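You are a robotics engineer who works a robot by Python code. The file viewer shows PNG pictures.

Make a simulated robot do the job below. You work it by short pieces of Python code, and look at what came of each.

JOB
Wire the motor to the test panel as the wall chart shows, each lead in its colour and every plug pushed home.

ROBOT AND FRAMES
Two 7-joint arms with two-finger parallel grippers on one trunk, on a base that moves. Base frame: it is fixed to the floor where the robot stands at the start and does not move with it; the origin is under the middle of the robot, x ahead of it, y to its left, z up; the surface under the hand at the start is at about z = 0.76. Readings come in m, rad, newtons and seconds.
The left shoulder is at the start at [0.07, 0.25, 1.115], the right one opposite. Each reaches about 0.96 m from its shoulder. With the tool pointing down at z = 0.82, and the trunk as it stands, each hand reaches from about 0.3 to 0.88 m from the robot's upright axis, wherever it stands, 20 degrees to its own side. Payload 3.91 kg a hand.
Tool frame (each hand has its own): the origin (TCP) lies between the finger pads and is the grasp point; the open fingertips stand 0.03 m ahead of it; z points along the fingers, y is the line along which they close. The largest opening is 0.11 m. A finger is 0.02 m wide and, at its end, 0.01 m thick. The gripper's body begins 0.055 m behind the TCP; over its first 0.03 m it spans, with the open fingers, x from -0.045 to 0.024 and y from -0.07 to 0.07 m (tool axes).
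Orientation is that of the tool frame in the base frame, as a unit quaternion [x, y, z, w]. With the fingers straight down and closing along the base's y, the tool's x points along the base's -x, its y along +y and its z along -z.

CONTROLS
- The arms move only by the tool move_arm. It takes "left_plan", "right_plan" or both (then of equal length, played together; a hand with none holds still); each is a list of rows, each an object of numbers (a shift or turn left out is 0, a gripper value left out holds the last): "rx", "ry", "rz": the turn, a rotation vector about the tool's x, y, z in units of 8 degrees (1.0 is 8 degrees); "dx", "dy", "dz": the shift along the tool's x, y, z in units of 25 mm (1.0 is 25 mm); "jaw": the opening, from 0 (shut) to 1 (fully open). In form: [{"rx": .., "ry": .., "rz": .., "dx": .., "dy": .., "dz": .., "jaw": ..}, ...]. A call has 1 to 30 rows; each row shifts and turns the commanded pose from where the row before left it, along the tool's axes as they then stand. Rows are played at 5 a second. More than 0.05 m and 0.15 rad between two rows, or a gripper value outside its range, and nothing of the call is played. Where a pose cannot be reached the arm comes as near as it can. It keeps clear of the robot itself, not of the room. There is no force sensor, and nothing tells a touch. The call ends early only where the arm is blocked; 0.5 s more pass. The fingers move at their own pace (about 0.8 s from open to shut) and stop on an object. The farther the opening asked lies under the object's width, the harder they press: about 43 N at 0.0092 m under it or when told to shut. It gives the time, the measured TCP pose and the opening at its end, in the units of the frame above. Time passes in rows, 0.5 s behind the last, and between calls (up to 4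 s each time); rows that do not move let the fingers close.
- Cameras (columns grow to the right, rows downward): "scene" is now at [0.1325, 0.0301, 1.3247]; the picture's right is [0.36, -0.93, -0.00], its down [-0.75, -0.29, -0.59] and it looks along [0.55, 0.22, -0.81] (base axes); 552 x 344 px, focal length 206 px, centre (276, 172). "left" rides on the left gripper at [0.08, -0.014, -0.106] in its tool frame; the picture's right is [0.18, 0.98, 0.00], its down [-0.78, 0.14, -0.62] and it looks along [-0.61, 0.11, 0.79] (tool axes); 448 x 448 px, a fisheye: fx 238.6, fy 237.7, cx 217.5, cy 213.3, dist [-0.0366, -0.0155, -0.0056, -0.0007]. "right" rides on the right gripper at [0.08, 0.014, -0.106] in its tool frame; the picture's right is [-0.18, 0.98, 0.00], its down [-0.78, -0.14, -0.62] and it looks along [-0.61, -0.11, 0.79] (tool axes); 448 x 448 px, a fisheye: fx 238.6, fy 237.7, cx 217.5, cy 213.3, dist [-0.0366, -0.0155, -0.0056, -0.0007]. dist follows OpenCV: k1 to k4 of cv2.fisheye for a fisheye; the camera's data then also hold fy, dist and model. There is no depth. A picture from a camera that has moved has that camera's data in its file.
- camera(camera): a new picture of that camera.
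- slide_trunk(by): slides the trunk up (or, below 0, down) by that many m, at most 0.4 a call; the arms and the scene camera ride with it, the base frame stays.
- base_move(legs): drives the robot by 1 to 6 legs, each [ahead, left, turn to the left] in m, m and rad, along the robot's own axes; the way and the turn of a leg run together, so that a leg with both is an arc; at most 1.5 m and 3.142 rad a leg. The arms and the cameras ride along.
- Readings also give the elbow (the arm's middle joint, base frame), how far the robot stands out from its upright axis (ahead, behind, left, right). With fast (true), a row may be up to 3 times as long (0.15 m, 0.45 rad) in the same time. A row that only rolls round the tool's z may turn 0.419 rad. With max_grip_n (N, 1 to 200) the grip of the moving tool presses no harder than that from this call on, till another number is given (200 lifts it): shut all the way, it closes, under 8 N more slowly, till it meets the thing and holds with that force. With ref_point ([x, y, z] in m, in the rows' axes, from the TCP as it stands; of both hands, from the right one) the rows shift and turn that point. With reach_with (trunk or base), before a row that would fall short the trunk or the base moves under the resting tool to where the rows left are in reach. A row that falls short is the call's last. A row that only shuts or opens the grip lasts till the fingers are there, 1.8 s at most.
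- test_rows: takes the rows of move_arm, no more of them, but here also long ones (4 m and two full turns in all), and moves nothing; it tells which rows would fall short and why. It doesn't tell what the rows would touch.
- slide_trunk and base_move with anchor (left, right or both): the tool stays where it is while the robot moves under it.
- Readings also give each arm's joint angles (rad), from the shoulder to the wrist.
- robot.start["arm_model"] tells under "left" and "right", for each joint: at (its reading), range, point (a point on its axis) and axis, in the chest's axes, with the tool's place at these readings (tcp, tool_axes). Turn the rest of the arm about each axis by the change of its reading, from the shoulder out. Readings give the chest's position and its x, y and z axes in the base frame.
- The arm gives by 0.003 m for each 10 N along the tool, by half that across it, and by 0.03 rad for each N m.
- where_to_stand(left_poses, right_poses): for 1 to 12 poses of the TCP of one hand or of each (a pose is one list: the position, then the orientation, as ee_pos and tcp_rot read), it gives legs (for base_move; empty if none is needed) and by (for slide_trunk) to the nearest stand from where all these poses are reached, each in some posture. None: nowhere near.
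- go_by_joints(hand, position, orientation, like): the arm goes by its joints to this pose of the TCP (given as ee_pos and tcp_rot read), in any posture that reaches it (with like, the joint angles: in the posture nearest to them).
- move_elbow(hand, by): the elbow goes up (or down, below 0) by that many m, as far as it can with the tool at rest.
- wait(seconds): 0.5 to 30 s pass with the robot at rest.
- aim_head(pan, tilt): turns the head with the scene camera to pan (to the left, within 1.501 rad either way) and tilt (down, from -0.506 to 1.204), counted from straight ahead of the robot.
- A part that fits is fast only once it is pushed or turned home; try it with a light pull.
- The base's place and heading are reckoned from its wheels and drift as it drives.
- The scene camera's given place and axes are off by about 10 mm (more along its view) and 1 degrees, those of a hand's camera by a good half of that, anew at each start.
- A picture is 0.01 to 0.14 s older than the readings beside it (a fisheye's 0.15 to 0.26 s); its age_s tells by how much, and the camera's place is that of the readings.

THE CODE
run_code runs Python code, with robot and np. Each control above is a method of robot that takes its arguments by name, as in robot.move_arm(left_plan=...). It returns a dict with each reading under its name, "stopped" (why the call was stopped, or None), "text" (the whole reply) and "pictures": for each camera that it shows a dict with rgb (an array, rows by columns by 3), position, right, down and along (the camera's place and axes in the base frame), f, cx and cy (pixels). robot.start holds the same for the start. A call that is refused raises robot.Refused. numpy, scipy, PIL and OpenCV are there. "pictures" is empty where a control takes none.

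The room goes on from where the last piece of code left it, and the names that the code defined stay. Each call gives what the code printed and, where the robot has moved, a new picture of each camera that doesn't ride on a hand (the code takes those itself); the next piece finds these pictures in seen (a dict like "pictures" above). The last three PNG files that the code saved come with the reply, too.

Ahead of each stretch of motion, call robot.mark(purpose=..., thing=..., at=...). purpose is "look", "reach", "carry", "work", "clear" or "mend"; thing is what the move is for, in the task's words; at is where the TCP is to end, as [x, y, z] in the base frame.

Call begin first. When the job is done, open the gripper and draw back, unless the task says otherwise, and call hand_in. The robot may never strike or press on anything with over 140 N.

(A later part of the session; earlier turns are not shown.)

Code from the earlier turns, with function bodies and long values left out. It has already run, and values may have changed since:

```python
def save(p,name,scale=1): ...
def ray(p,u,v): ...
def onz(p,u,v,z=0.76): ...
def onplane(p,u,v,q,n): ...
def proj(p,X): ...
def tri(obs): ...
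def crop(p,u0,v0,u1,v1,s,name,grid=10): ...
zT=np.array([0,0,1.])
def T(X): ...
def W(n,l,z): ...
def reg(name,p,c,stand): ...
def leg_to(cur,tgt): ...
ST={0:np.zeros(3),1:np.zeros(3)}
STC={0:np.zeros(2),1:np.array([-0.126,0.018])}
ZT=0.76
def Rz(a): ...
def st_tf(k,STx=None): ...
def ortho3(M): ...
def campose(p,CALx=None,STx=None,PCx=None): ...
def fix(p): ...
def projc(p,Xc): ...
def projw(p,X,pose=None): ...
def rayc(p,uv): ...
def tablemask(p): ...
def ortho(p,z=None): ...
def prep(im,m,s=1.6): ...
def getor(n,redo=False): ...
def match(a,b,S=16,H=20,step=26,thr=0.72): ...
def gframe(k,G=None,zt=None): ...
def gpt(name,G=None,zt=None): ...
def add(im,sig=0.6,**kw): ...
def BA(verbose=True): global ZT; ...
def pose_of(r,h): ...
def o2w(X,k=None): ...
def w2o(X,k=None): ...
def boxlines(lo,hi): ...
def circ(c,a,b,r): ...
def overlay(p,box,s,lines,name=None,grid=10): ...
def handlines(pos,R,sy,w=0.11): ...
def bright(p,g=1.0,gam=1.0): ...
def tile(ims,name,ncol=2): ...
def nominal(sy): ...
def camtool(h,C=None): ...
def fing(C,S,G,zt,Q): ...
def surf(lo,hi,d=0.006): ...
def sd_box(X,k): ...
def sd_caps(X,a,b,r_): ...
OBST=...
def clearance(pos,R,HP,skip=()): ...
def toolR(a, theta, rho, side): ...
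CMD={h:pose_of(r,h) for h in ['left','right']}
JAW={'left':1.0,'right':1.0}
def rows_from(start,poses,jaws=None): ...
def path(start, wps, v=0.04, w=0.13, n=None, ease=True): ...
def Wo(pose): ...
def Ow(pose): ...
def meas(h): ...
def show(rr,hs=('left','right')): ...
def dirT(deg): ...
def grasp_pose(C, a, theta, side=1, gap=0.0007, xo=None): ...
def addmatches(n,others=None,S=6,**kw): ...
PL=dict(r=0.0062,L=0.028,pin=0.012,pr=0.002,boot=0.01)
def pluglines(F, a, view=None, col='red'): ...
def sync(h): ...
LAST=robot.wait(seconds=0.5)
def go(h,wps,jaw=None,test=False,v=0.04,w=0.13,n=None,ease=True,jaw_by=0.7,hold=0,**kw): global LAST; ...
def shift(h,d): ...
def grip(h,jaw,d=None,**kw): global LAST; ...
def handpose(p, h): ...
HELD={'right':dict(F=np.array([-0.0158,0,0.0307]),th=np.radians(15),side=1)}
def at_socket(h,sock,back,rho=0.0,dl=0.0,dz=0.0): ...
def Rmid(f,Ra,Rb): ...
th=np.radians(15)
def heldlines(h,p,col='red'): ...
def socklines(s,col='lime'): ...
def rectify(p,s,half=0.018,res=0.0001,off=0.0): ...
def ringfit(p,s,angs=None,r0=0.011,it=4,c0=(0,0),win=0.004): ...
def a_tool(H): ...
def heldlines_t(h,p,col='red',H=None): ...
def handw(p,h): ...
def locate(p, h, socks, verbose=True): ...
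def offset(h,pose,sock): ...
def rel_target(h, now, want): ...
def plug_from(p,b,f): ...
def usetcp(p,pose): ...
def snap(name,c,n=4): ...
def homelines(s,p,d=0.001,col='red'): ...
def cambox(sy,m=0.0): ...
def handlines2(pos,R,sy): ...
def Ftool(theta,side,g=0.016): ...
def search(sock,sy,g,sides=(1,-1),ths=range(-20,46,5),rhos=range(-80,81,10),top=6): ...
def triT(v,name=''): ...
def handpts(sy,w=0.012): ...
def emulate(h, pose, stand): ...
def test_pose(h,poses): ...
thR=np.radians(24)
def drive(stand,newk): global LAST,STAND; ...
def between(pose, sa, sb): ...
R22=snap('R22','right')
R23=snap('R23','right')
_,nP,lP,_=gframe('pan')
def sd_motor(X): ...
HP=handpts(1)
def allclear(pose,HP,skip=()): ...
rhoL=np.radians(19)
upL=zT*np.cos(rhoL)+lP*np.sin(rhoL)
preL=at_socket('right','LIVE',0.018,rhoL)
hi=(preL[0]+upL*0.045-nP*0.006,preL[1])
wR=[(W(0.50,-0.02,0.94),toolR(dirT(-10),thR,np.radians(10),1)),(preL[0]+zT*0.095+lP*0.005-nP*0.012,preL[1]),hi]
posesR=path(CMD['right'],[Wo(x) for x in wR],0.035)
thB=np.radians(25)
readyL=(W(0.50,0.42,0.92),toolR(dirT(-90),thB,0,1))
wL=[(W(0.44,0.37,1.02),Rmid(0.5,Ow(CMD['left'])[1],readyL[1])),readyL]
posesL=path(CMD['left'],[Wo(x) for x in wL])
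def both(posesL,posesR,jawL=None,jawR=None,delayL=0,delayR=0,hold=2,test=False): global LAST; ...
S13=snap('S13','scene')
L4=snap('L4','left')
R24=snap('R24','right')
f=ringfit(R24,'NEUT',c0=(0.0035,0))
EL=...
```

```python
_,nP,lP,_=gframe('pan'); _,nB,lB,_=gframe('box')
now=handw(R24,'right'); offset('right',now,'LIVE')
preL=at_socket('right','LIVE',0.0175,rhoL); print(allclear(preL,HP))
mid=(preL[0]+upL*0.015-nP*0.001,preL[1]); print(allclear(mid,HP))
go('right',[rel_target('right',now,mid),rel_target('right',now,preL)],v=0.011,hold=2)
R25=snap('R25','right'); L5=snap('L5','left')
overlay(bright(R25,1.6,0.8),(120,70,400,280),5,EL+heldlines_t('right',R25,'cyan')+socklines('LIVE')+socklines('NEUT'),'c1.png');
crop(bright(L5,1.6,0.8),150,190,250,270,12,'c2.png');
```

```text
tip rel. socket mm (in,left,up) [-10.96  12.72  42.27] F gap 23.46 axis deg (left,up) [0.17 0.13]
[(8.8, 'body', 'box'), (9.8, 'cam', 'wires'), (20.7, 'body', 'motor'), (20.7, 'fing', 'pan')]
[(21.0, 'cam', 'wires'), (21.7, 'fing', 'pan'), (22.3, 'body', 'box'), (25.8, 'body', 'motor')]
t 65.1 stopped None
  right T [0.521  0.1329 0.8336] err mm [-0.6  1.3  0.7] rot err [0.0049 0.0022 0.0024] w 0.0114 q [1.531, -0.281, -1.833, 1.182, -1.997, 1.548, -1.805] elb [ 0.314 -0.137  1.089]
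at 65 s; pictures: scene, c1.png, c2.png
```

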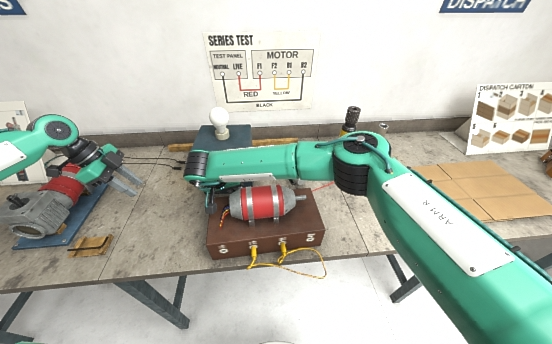

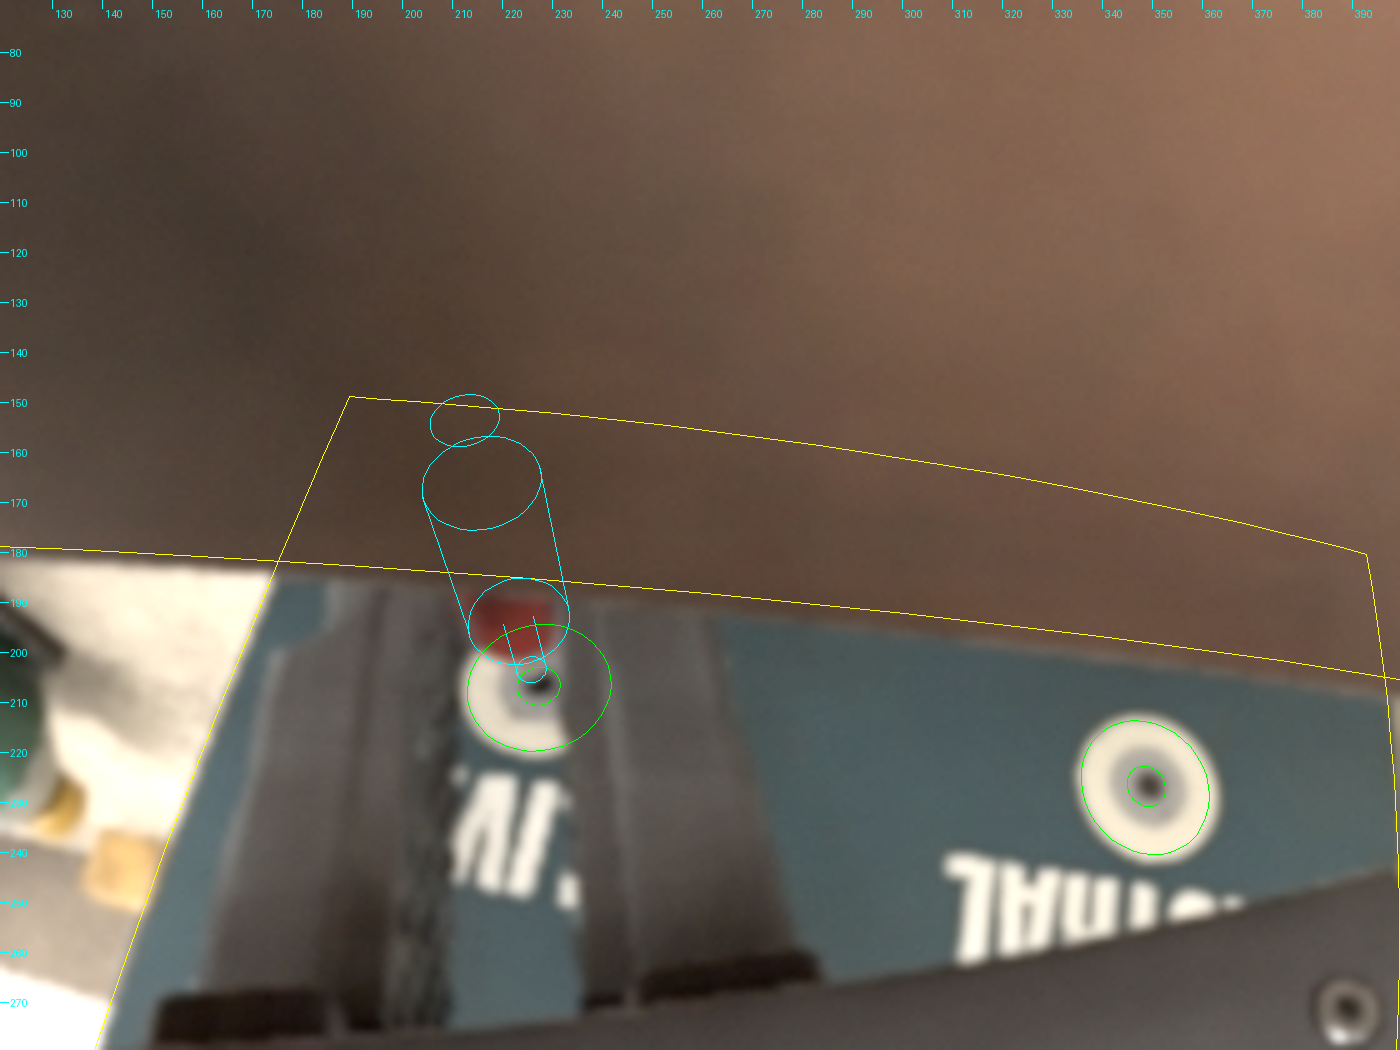

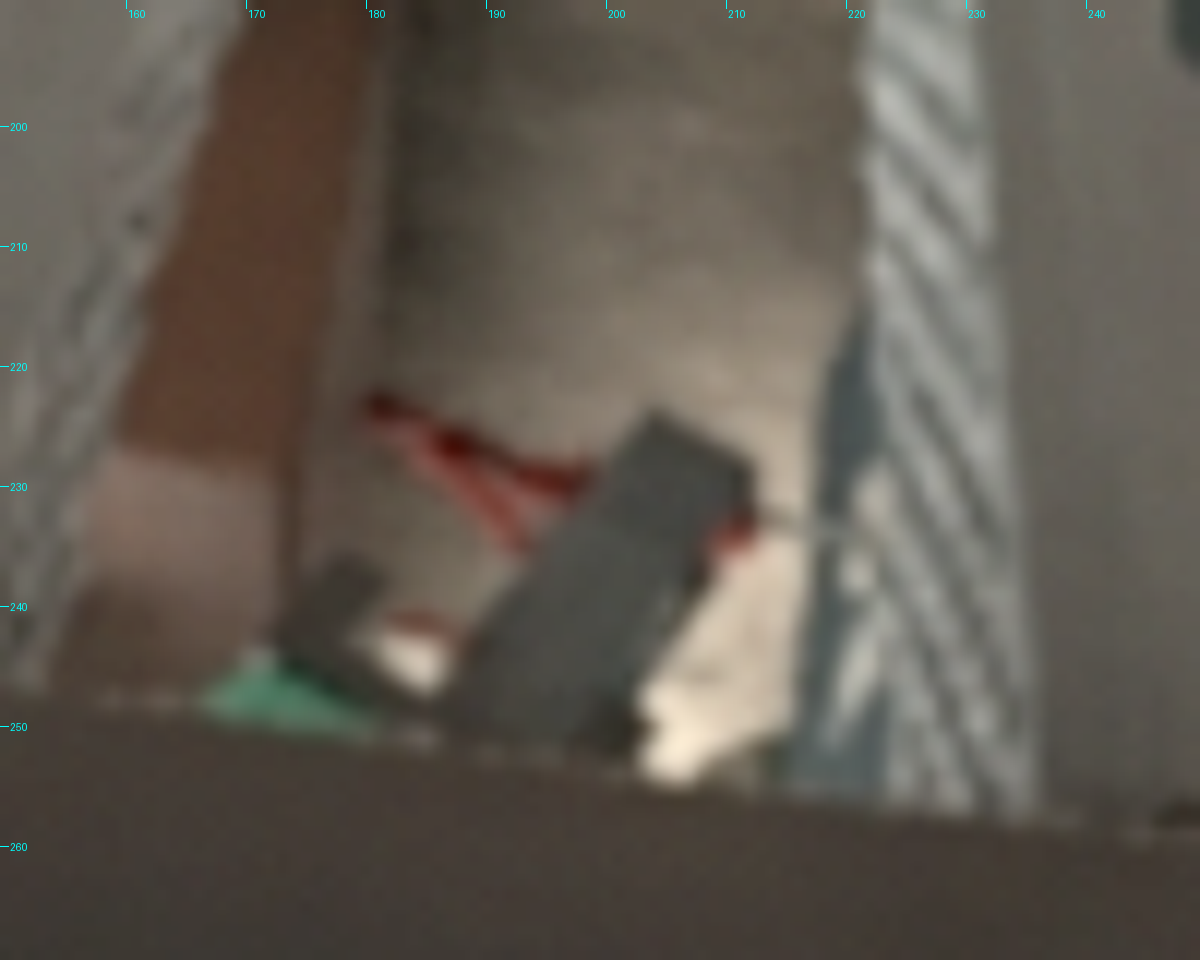

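```python
now=locate(R25,'right',{'NEUT':None,'LIVE':range(60,185,5)}); offset('right',now,'LIVE')
tile([overlay(bright(R25,1.6,0.8),(200,180,250,230),14,heldlines_t('right',R25,'cyan')+socklines('LIVE'),None,5),crop(bright(R25,1.6,0.8),200,180,250,230,14,'t.jpg',5)],'c1.png')
print(projw(R25,gpt('LIVE')))
```

```text
{'NEUT': (array([0.01, 0.05]), np.float64(10.76), 45), 'LIVE': (array([-0.  , -0.19]), np.float64(11.0), 25)} corr [-0.0002  0.      0.0006 -0.0007 -0.0003 -0.0025] res [ 0.  -0.6 -0.1  1. ]
tip rel. socket mm (in,left,up) [-4.7  -0.59  0.35] F gap 17.2 axis deg (left,up) [-0.03 -0.03]
[227.6442 206.4944]
at 65 s; pictures: c1.png
```

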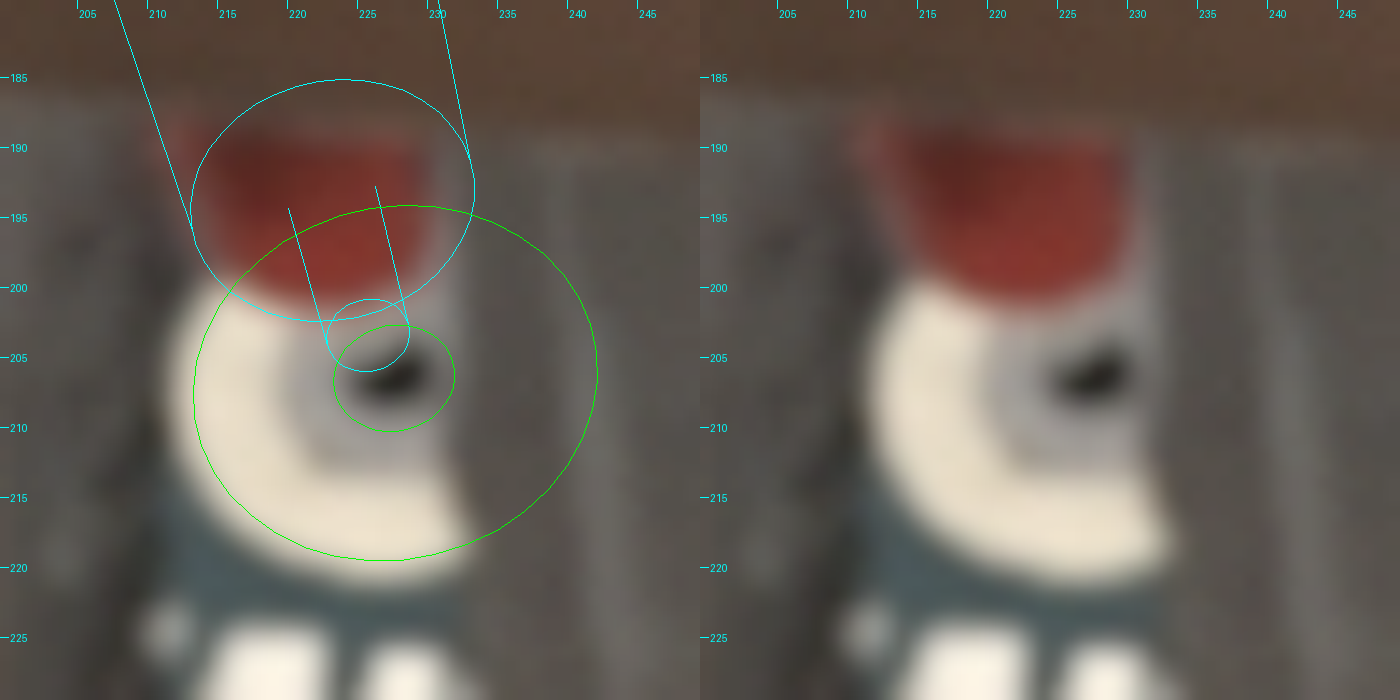

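```python
robot.mark(purpose="work",thing="push red plug home in LIVE",at=[float(x) for x in w2o(at_socket('right','LIVE',0,rhoL)[0])])
w1=rel_target('right',now,at_socket('right','LIVE',PL['pin']+0.002,rhoL)); w2=rel_target('right',now,at_socket('right','LIVE',PL['pin']-0.0055,rhoL))
go('right',[w1,w2],v=0.003,ease=False,hold=2)
R26=snap('R26','right')
now=locate(R26,'right',{'NEUT':None,'LIVE':range(65,160,5)}); tip=offset('right',now,'LIVE')
tile([overlay(bright(p,1.6,0.8),(190,150,260,240),10,heldlines_t('right',p,'cyan')+socklines('LIVE'),None,5) for p in (R25,R26)],'c1.png')
```

```text
t 66.4 stopped None
  right T [0.5301 0.1323 0.8337] err mm [-1.5  0.6  1.2] rot err [-0.      0.0036  0.0007] w 0.0114 q [1.527, -0.291, -1.833, 1.14, -1.991, 1.538, -1.834] elb [ 0.317 -0.134  1.09 ]
{'NEUT': (array([-0.02,  0.04]), np.float64(10.82), 45), 'LIVE': (array([ 0.  , -0.03]), np.float64(10.99), 19)} corr [-0.0007 -0.0007 -0.0005  0.     -0.0003 -0.0016] res [ 0.1 -0.4 -0.3  0.5]
tip rel. socket mm (in,left,up) [ 2.95 -0.57  0.16] F gap 9.55 axis deg (left,up) [-0.08 -0.25]
at 66 s; pictures: scene, c1.png
```

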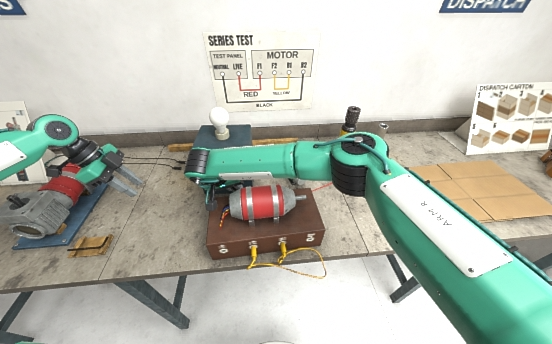

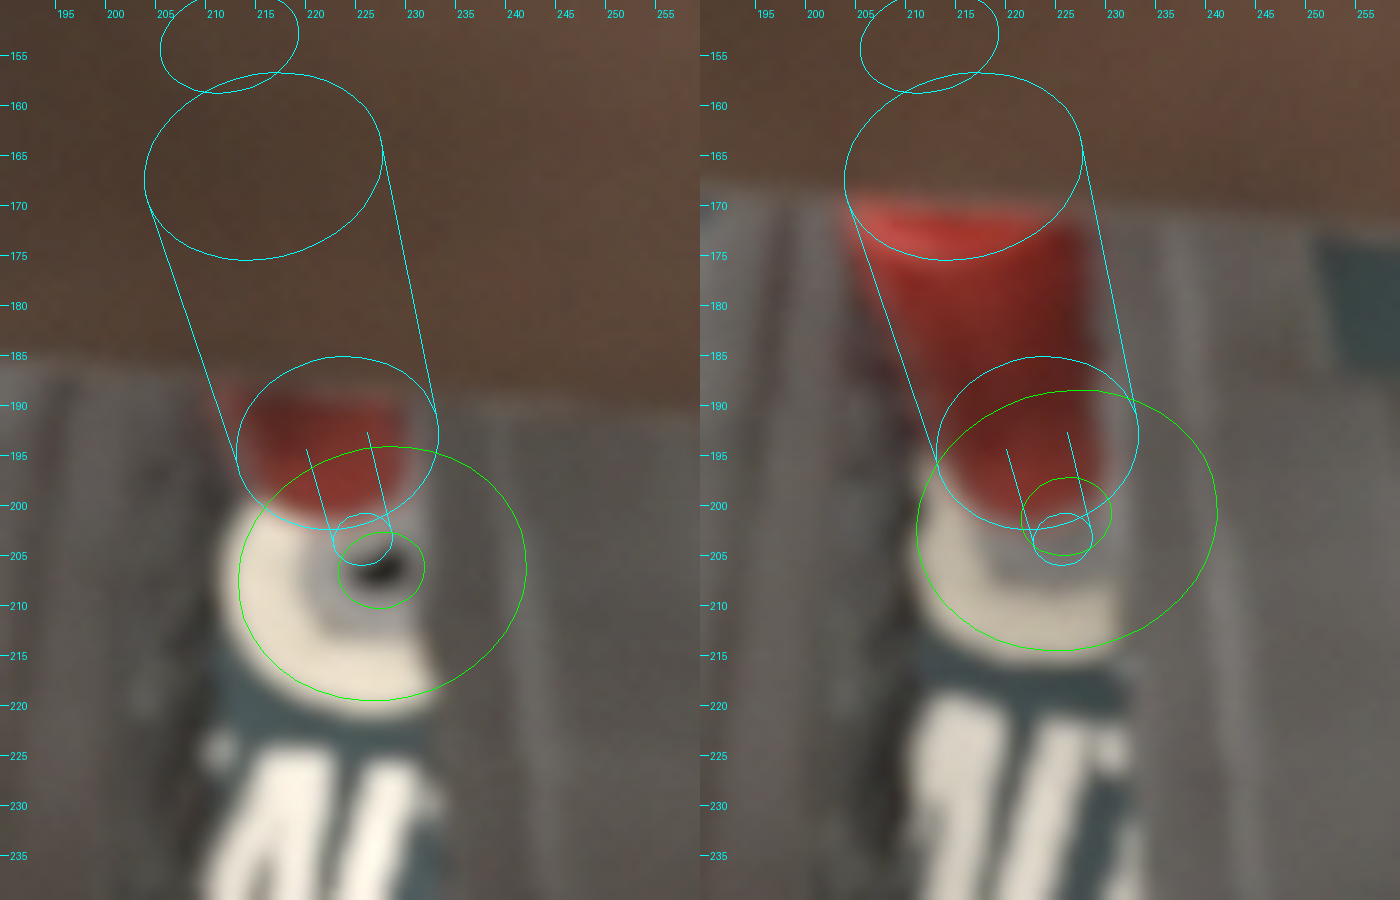

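```python
go('right',[shift('right',nP*0.014)],v=0.004,ease=False,hold=2)
R27=snap('R27','right')
p_read=handw(R27,'right'); offset('right',p_read,'LIVE')
now=locate(R27,'right',{'NEUT':None}); tip=offset('right',now,'LIVE')
tile([overlay(bright(p,1.9,0.7),(190,140,260,230),10,heldlines_t('right',p,'cyan')+socklines('LIVE'),None,5) for p in (R26,R27)],'c1.png')
overlay(bright(R27,1.6,0.8),(120,70,400,280),5,EL+heldlines_t('right',R27,'cyan')+socklines('LIVE')+socklines('NEUT'),'c2.png');
```

```text
t 67.7 stopped None
  right T [0.5399 0.1319 0.8337] err mm [-5.6 -0.4  1.2] rot err [-0.0057  0.0081 -0.0056] w 0.0114 q [1.522, -0.305, -1.833, 1.084, -1.983, 1.527, -1.873] elb [ 0.314 -0.129  1.087]
tip rel. socket mm (in,left,up) [13.6   0.19  0.19] F gap -1.1 axis deg (left,up) [-0.38 -0.65]
{'NEUT': (array([0., 0.]), np.float64(10.76), 45)} corr [-0.0003 -0.0006  0.0002  0.0003 -0.0002 -0.0002] res [-0. -0.]
tip rel. socket mm (in,left,up) [13.42 -0.34 -0.41] F gap -0.92 axis deg (left,up) [-0.4  -0.67]
at 68 s; pictures: scene, c1.png, c2.png
```

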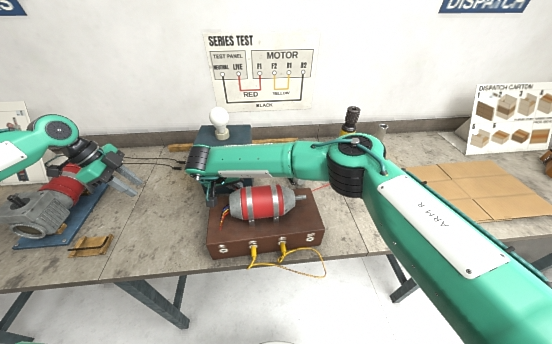

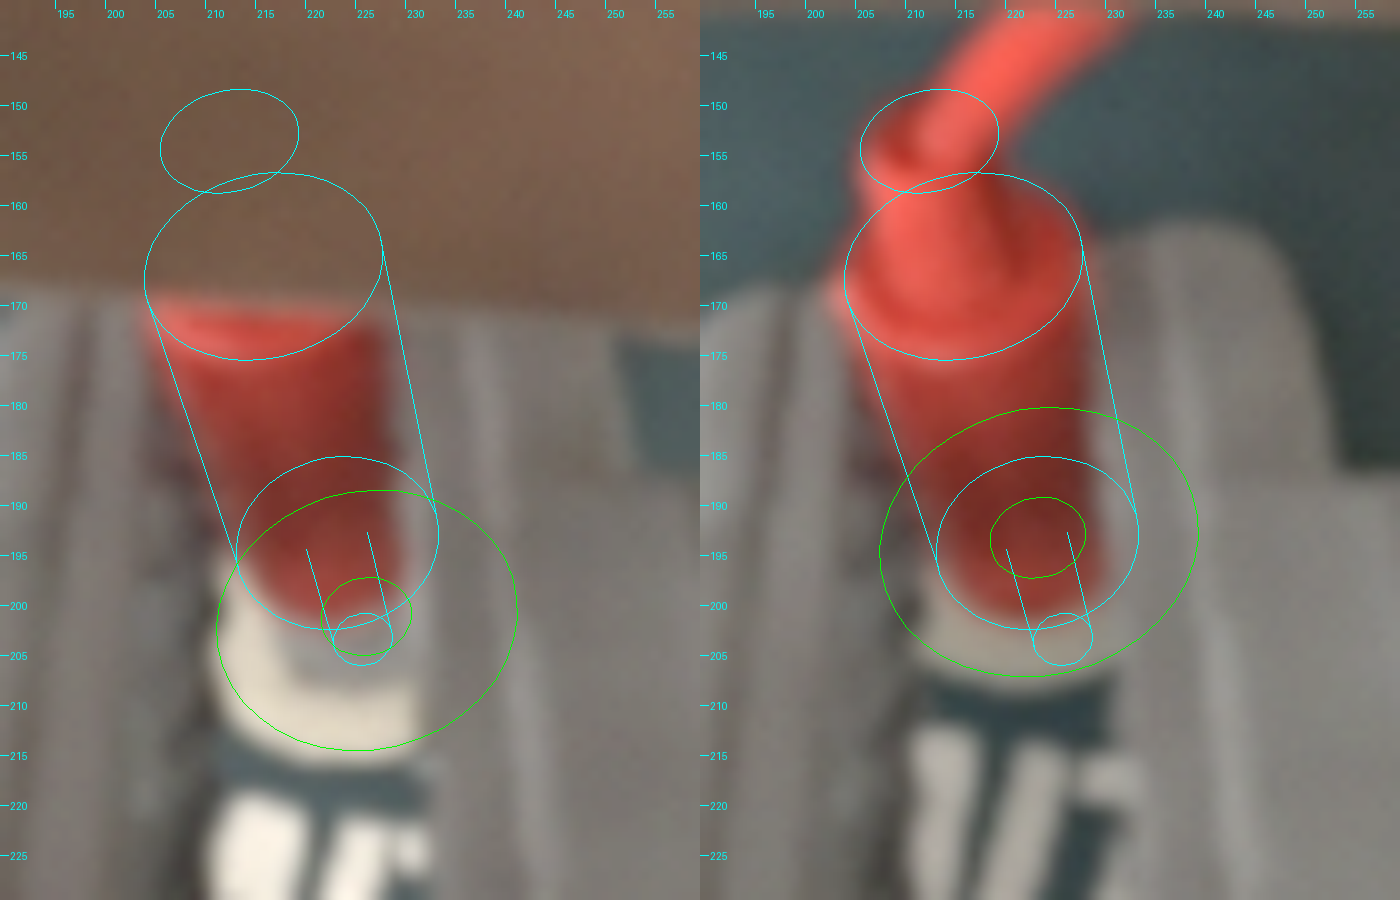

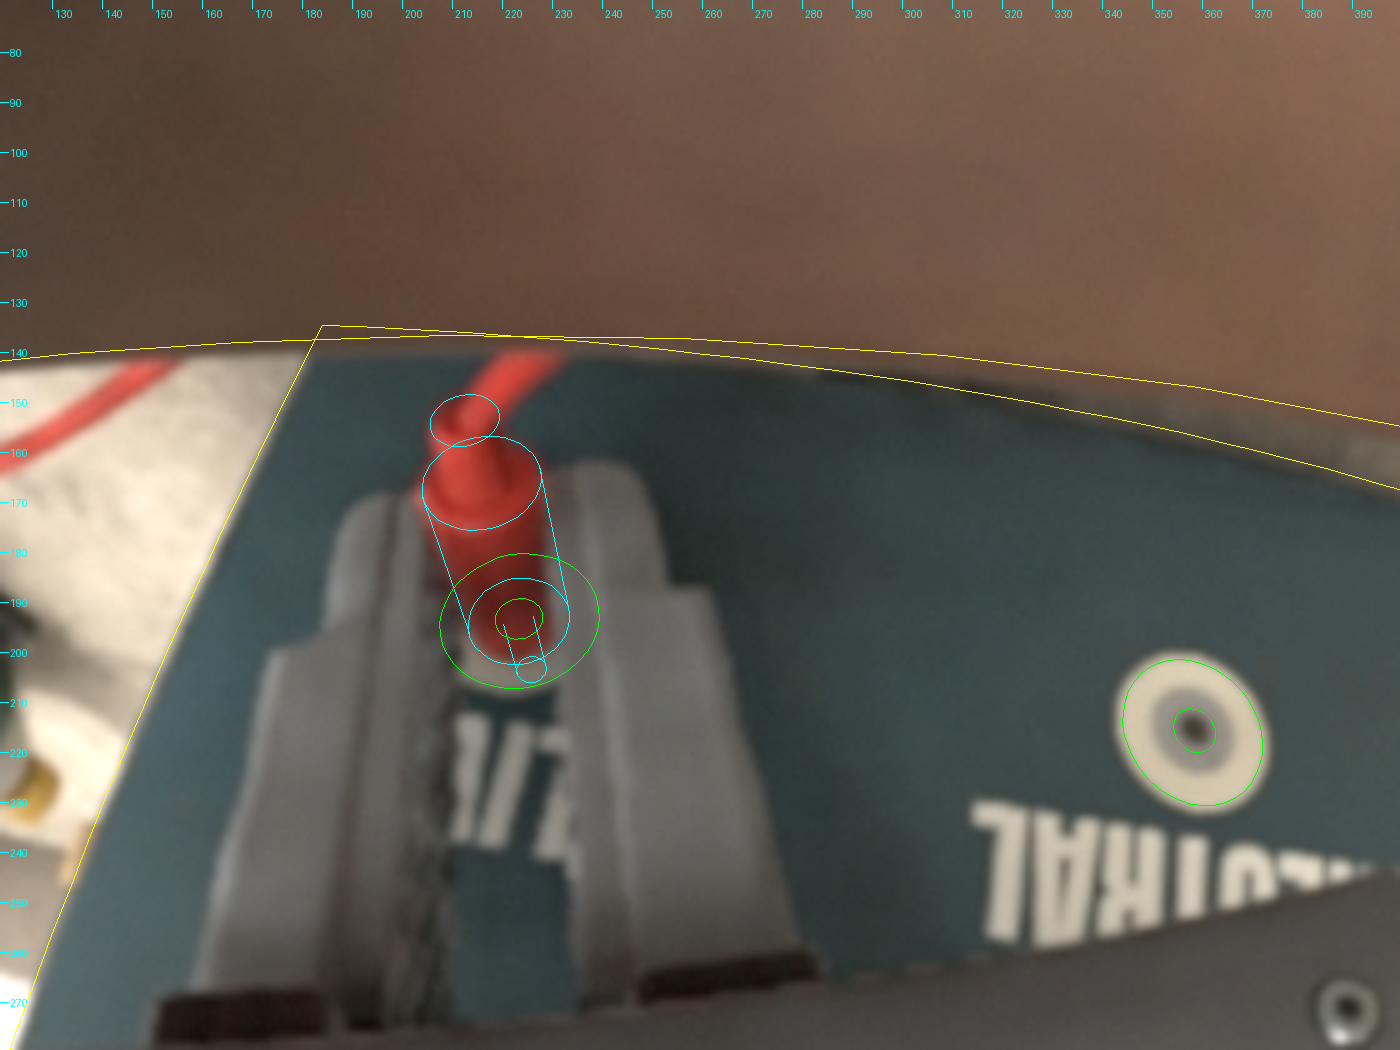

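```python
go('right',[shift('right',nP*0.0015)],n=1,ease=False,hold=2)
R28=snap('R28','right'); now=locate(R28,'right',{'NEUT':None}); t1=offset('right',now,'LIVE')
print(ringfit(R27,'NEUT')[0],ringfit(R28,'NEUT')[0])
if np.linalg.norm(ringfit(R27,'NEUT')[0]-ringfit(R28,'NEUT')[0])<0.5:
    go('right',[shift('right',-nP*0.0083)],n=2,ease=False,hold=2)
    R29=snap('R29','right'); now=locate(R29,'right',{'NEUT':None}); offset('right',now,'LIVE'); print(ringfit(R29,'NEUT')[0])
    tile([overlay(bright(p,1.9,0.7),(190,140,260,230),10,heldlines_t('right',p,'cyan')+socklines('LIVE'),None,5) for p in (R28,R29)],'c1.png')
    crop(bright(R29,1.5,0.8),0,80,200,260,6,'c2.png')
    S14=snap('S14','scene'); crop(S14,280,150,380,210,12,'c3.png')
```

```text
t 68.4 stopped None
  right T [0.54   0.132  0.8337] err mm [-6.9 -0.8  1.2] rot err [-0.0048  0.0129 -0.0041] w 0.0114 q [1.522, -0.307, -1.831, 1.08, -1.981, 1.527, -1.876] elb [ 0.314 -0.128  1.084]
{'NEUT': (array([0., 0.]), np.float64(10.75), 45)} corr [-0.0005 -0.0006  0.0003  0.0003 -0.0004 -0.0002] res [-0. -0.]
tip rel. socket mm (in,left,up) [13.58 -0.3  -0.64] F gap -1.08 axis deg (left,up) [-0.39 -0.86]
[358.435 215.614] [358.4634 215.5879]
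t 69.3 stopped None
  right T [0.5396 0.1317 0.8333] err mm [0.6 1.6 0.8] rot err [0.0027 0.0002 0.0017] w 0.0114 q [1.527, -0.297, -1.836, 1.11, -1.993, 1.524, -1.854] elb [ 0.317 -0.133  1.094]
{'NEUT': (array([0., 0.]), np.float64(10.78), 45)} corr [-0.0005 -0.0007  0.0003  0.0004 -0.0003 -0.0003] res [-0.  -0.1]
tip rel. socket mm (in,left,up) [13.33 -0.41 -0.4 ] F gap -0.83 axis deg (left,up) [-0.09  0.04]
[358.3359 215.6937]
at 69 s; pictures: scene, c1.png, c2.png, c3.png
```

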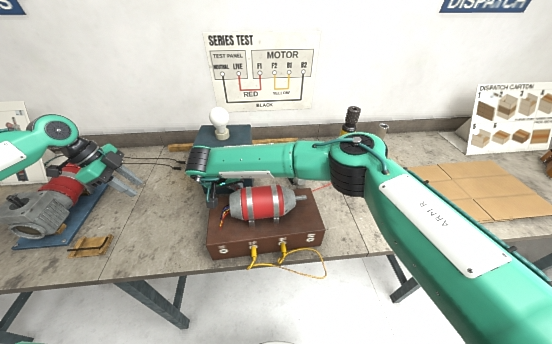

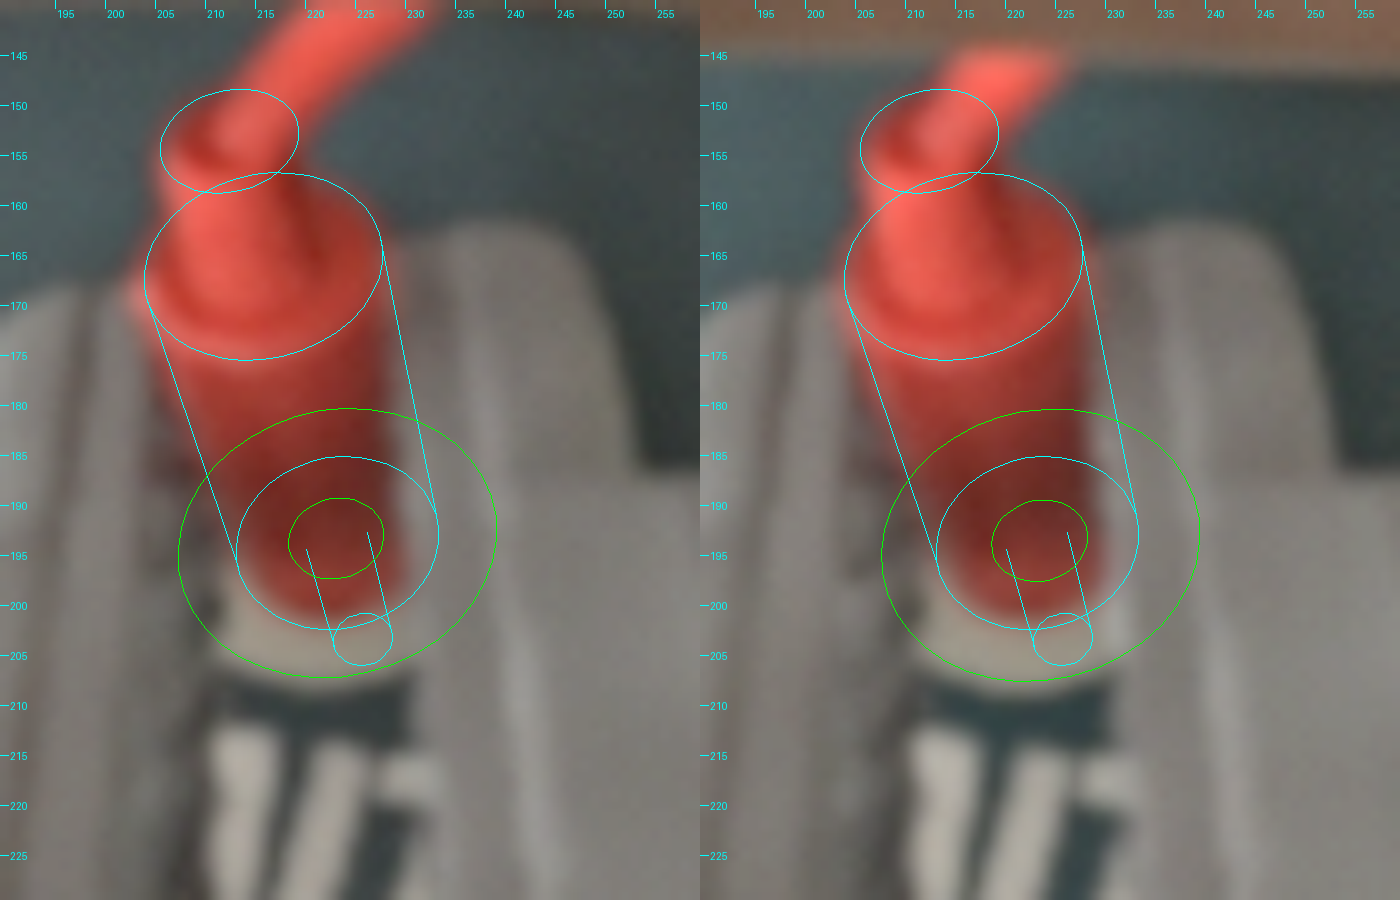

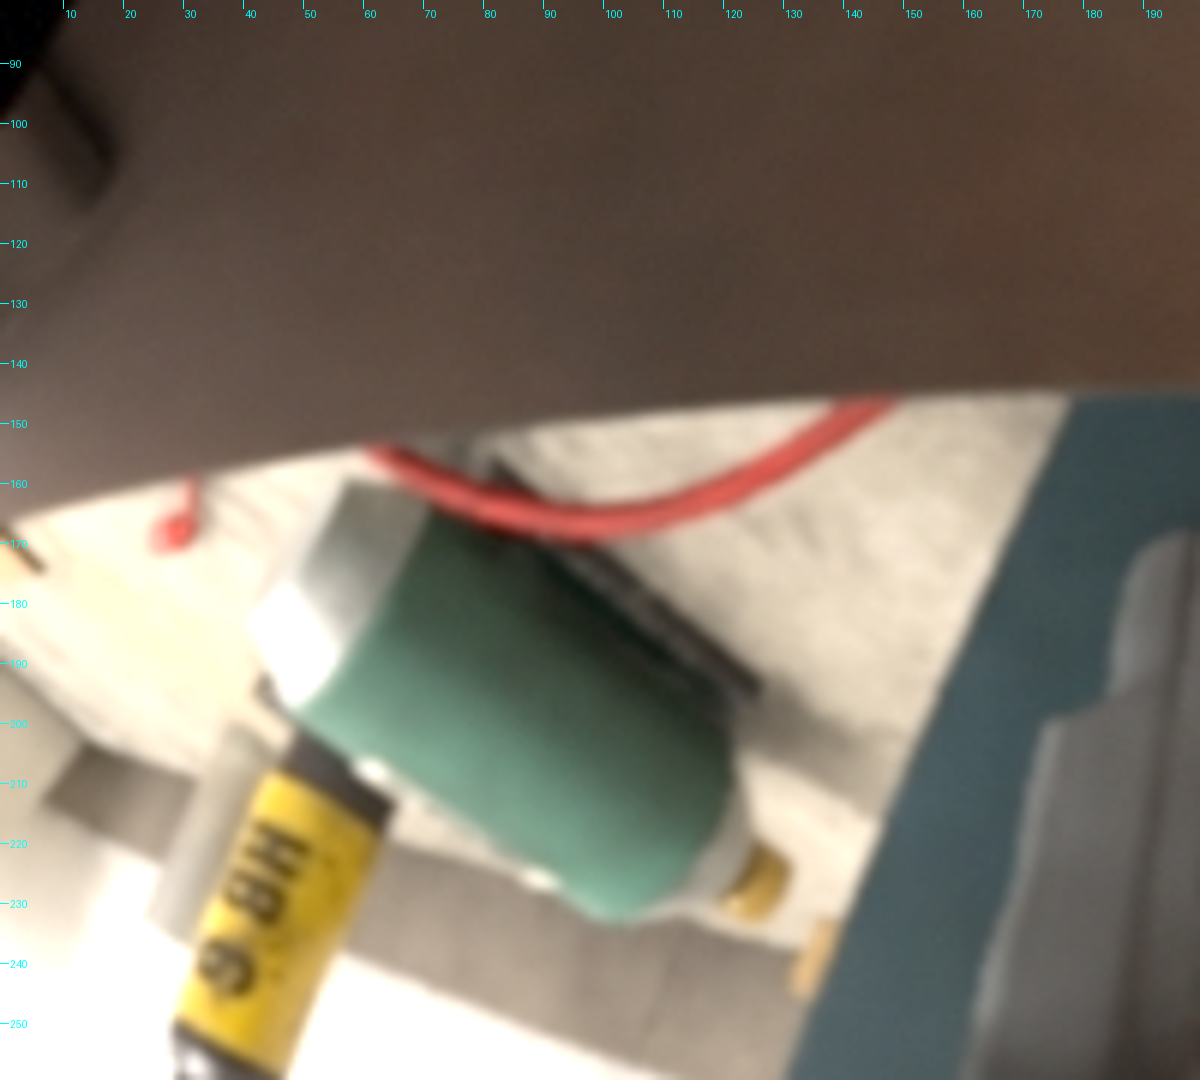

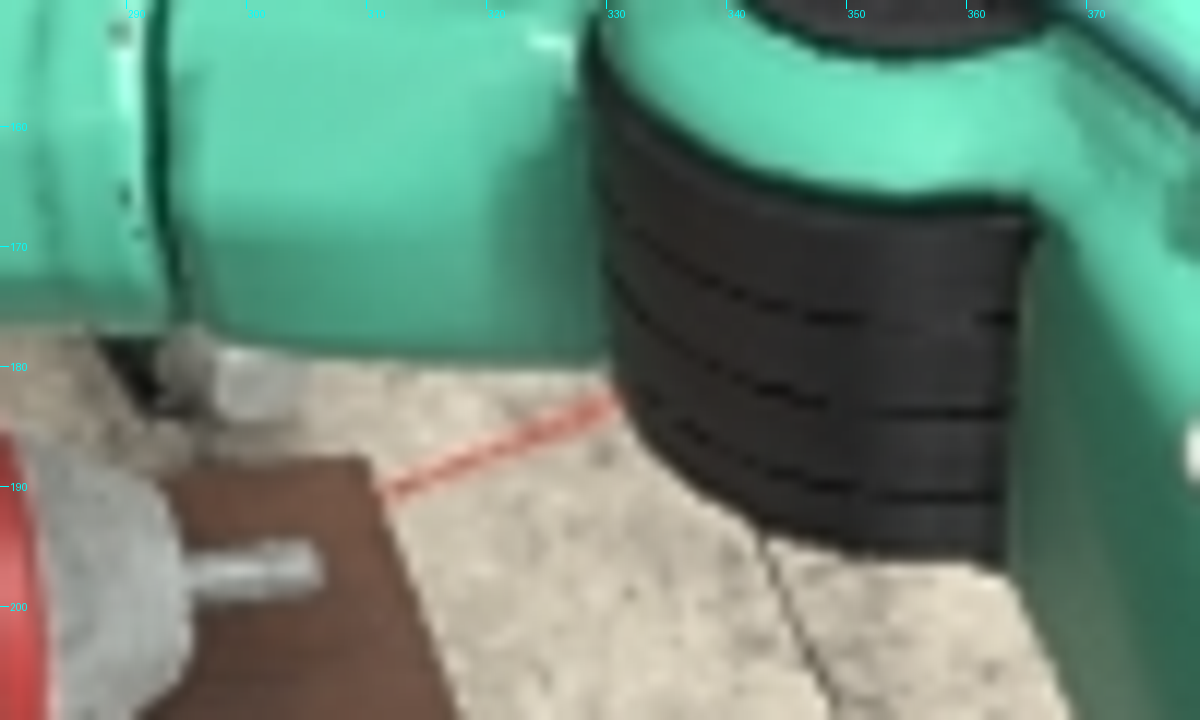

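```python
X=onz(fix(R29),28.5,167.5,ZT+0.006); print(T(X))
print(T(onz(fix(S14),311,190.5,ZT+.002)),T(onz(fix(S14),330,183,ZT+.002)))
print(T(onz(fix(R24),44,156.5,ZT+.006)))
aR=dirT(-78); FR=X+aR*0.014
gp=grasp_pose(FR-aR*0.016,aR,th); hov=(gp[0]+zT*0.085,gp[1])
p0,R0_=Ow(CMD['right'])
wps=[(p0+upL*0.035-nP*0.012,R0_),(p0+zT*0.095+lP*0.01-nP*0.03,R0_),(W(0.50,-0.04,0.955),toolR(dirT(-25),np.radians(20),np.radians(8),1)),(W(0.55,-0.23,0.925),toolR(dirT(-62),th,0,1)),hov]
poses=go('right',wps,test=True,v=0.035)
HP=handpts(1,w=0.033); print([ (round(c[0],3),c[1],c[2]) for c in [clearance(*Ow(x),HP) for x in poses]]); print(allclear(gp,HP))
```

```text
[ 0.5912 -0.2795  0.765 ]
[ 0.5413 -0.1457  0.761 ] [ 0.5704 -0.2295  0.761 ]
[ 0.592  -0.2729  0.765 ]
19 rows
every row is in reach
[(0.007, 'fing', 'pan'), (0.015, 'fing', 'pan'), (0.026, 'fing', 'pan'), (0.033, 'fing', 'pan'), (0.034, 'fing', 'pan'), (0.034, 'fing', 'pan'), (0.032, 'fing', 'pan'), (0.044, 'fing', 'pan'), (0.058, 'fing', 'motor'), (0.074, 'fing', 'motor'), (0.078, 'fing', 'box'), (0.077, 'fing', 'box'), (0.084, 'fing', 'box'), (0.1, 'fing', 'small'), (0.108, 'fing', 'small'), (0.117, 'fing', 'small'), (0.114, 'fing', 'table'), (0.095, 'fing', 'table'), (0.086, 'fing', 'table')]
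[(0.6, 'fing', 'table'), (53.7, 'cam', 'small'), (79.2, 'body', 'table'), (88.5, 'body', 'jack')]
at 69 s; pictures: scene
```

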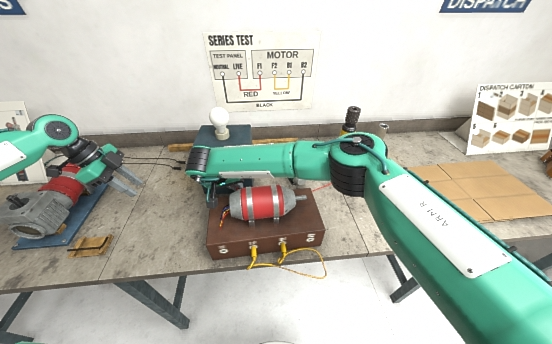

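```python
robot.mark(purpose="clear",thing="red plug in LIVE",at=[float(x) for x in w2o(wps[1][0])])
grip('right',0.28)
robot.mark(purpose="reach",thing="red lead's second plug",at=[float(x) for x in w2o(gp[0])])
go('right',wps,v=0.035,hold=2)
R30=snap('R30','right'); S15=snap('S15','scene'); L6=snap('L6','left')
overlay(bright(R30,1.3),(150,40,290,180),8,pluglines(FR,aR,fix(R30)['position'],'cyan'),'c1.png',5)
overlay(bright(L6,1.6,0.8),(160,200,240,260),14,homelines('LIVE',L6,0.0,'cyan'),'c2.png',5);
```

```text
t 69.9 stopped None
  right T [0.5384 0.1316 0.8347] err mm [-0.4  1.   2.2] rot err [0.0027 0.0002 0.0017] w 0.0305 q [1.529, -0.297, -1.834, 1.112, -1.991, 1.525, -1.854] elb [ 0.317 -0.133  1.094]
t 74.2 stopped None
  right T [ 0.5885 -0.2695  0.8777] err mm [-1.2  0.7  1.4] rot err [ 0.0032 -0.003  -0.002 ] w 0.0305 q [1.518, 0.417, -1.602, 1.201, -1.841, 1.593, -1.19] elb [ 0.26  -0.405  1.089]
at 74 s; pictures: scene, c1.png, c2.png
```

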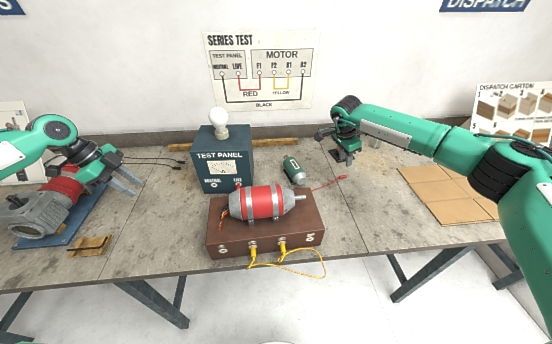

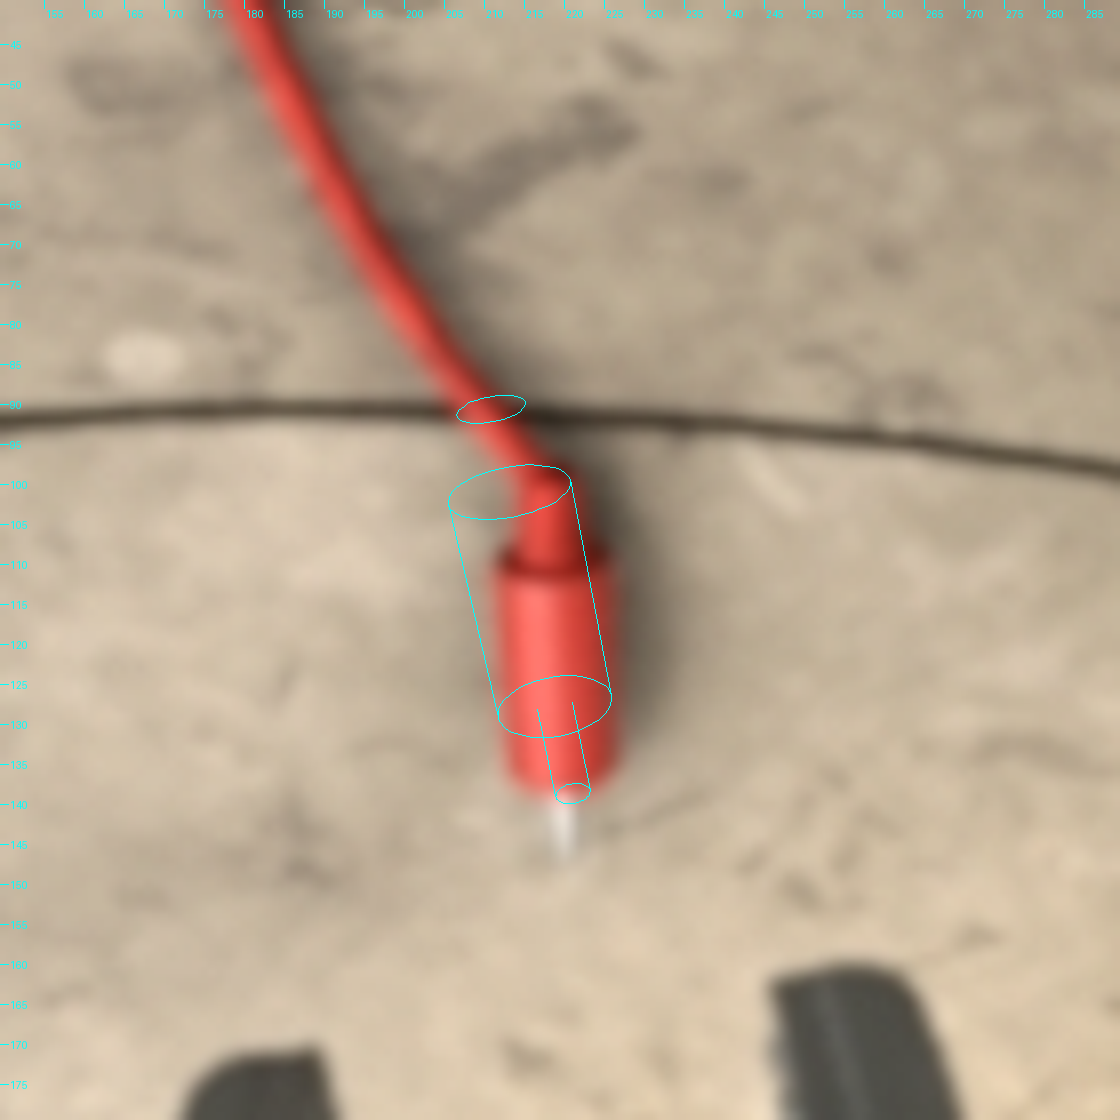

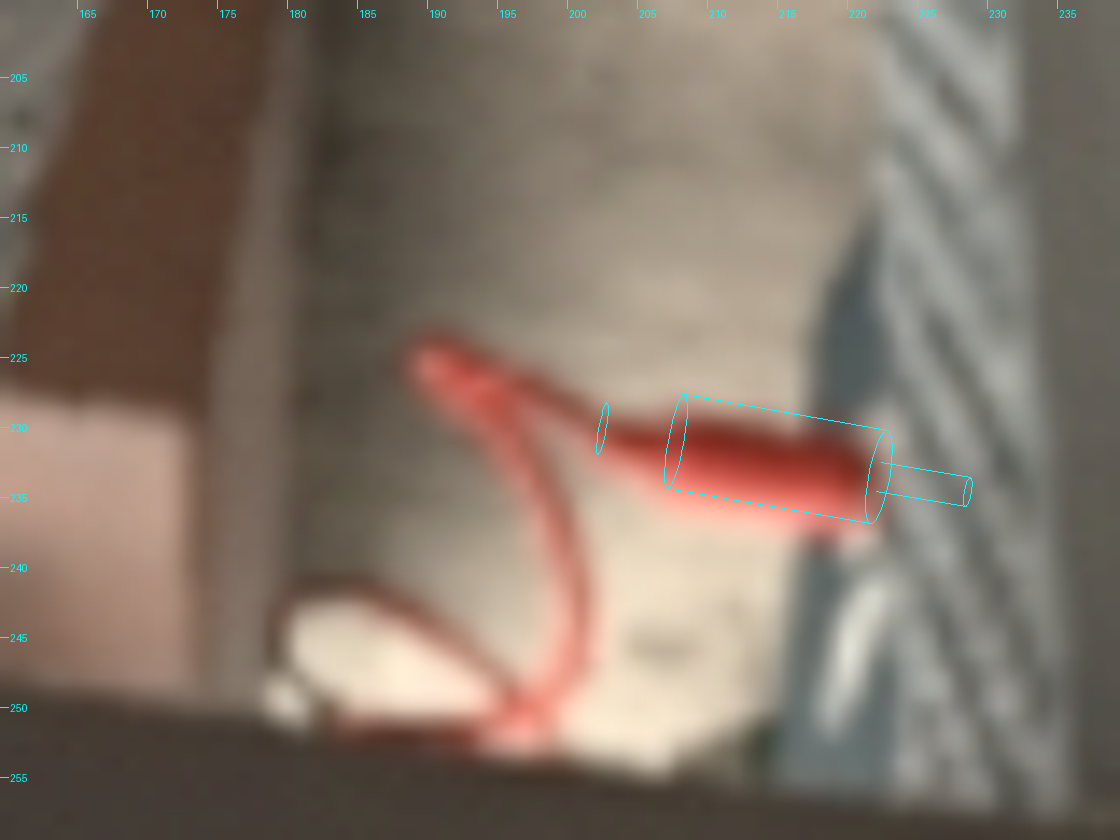

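```python
FR,aR=plug_from(R30,(218.6,108.7),(219.7,135.2))
gp=grasp_pose(FR-aR*0.016,aR,th,gap=0.0005)
now=handw(R30,'right')
go('right',[rel_target('right',now,(gp[0]+zT*0.025,gp[1])),rel_target('right',now,gp)],v=0.025,hold=2)
R31=snap('R31','right')
HELD['right']=dict(F=Ftool(th,1,0.016),th=th,side=1); print(HELD)
tile([overlay(bright(R31,1.4),(180,135,260,220),9,pluglines(FR,aR,fix(R31)['position'],'cyan'),None,5),overlay(bright(R31,1.4),(180,135,260,220),9,heldlines_t('right',R31,'yellow'),None,5)],'c1.png')
pos,R=handw(R31,'right'); print('lowest corner over bench',(pos+R@[0.01,0,0.03])[2]-ZT,R.T@(FR-pos))
```

```text
len 0.0281 dir -85.6 F [ 0.5952 -0.3012  0.7654]
t 75.9 stopped None
  right T [ 0.5947 -0.2783  0.7917] err mm [-0.1  1.1  2.1] rot err [-0.0013 -0.0024  0.0033] w 0.0305 q [1.408, 0.367, -1.637, 1.07, -1.885, 1.501, -1.11] elb [ 0.266 -0.386  1.047]
{'right': {'F': array([-0.0155,  0.    ,  0.0312]), 'th': np.float64(0.2617993877991494), 'side': 1}}
lowest corner over bench 0.0011748866090731669 [-0.0149 -0.0012  0.0313]
at 76 s; pictures: scene, c1.png
```

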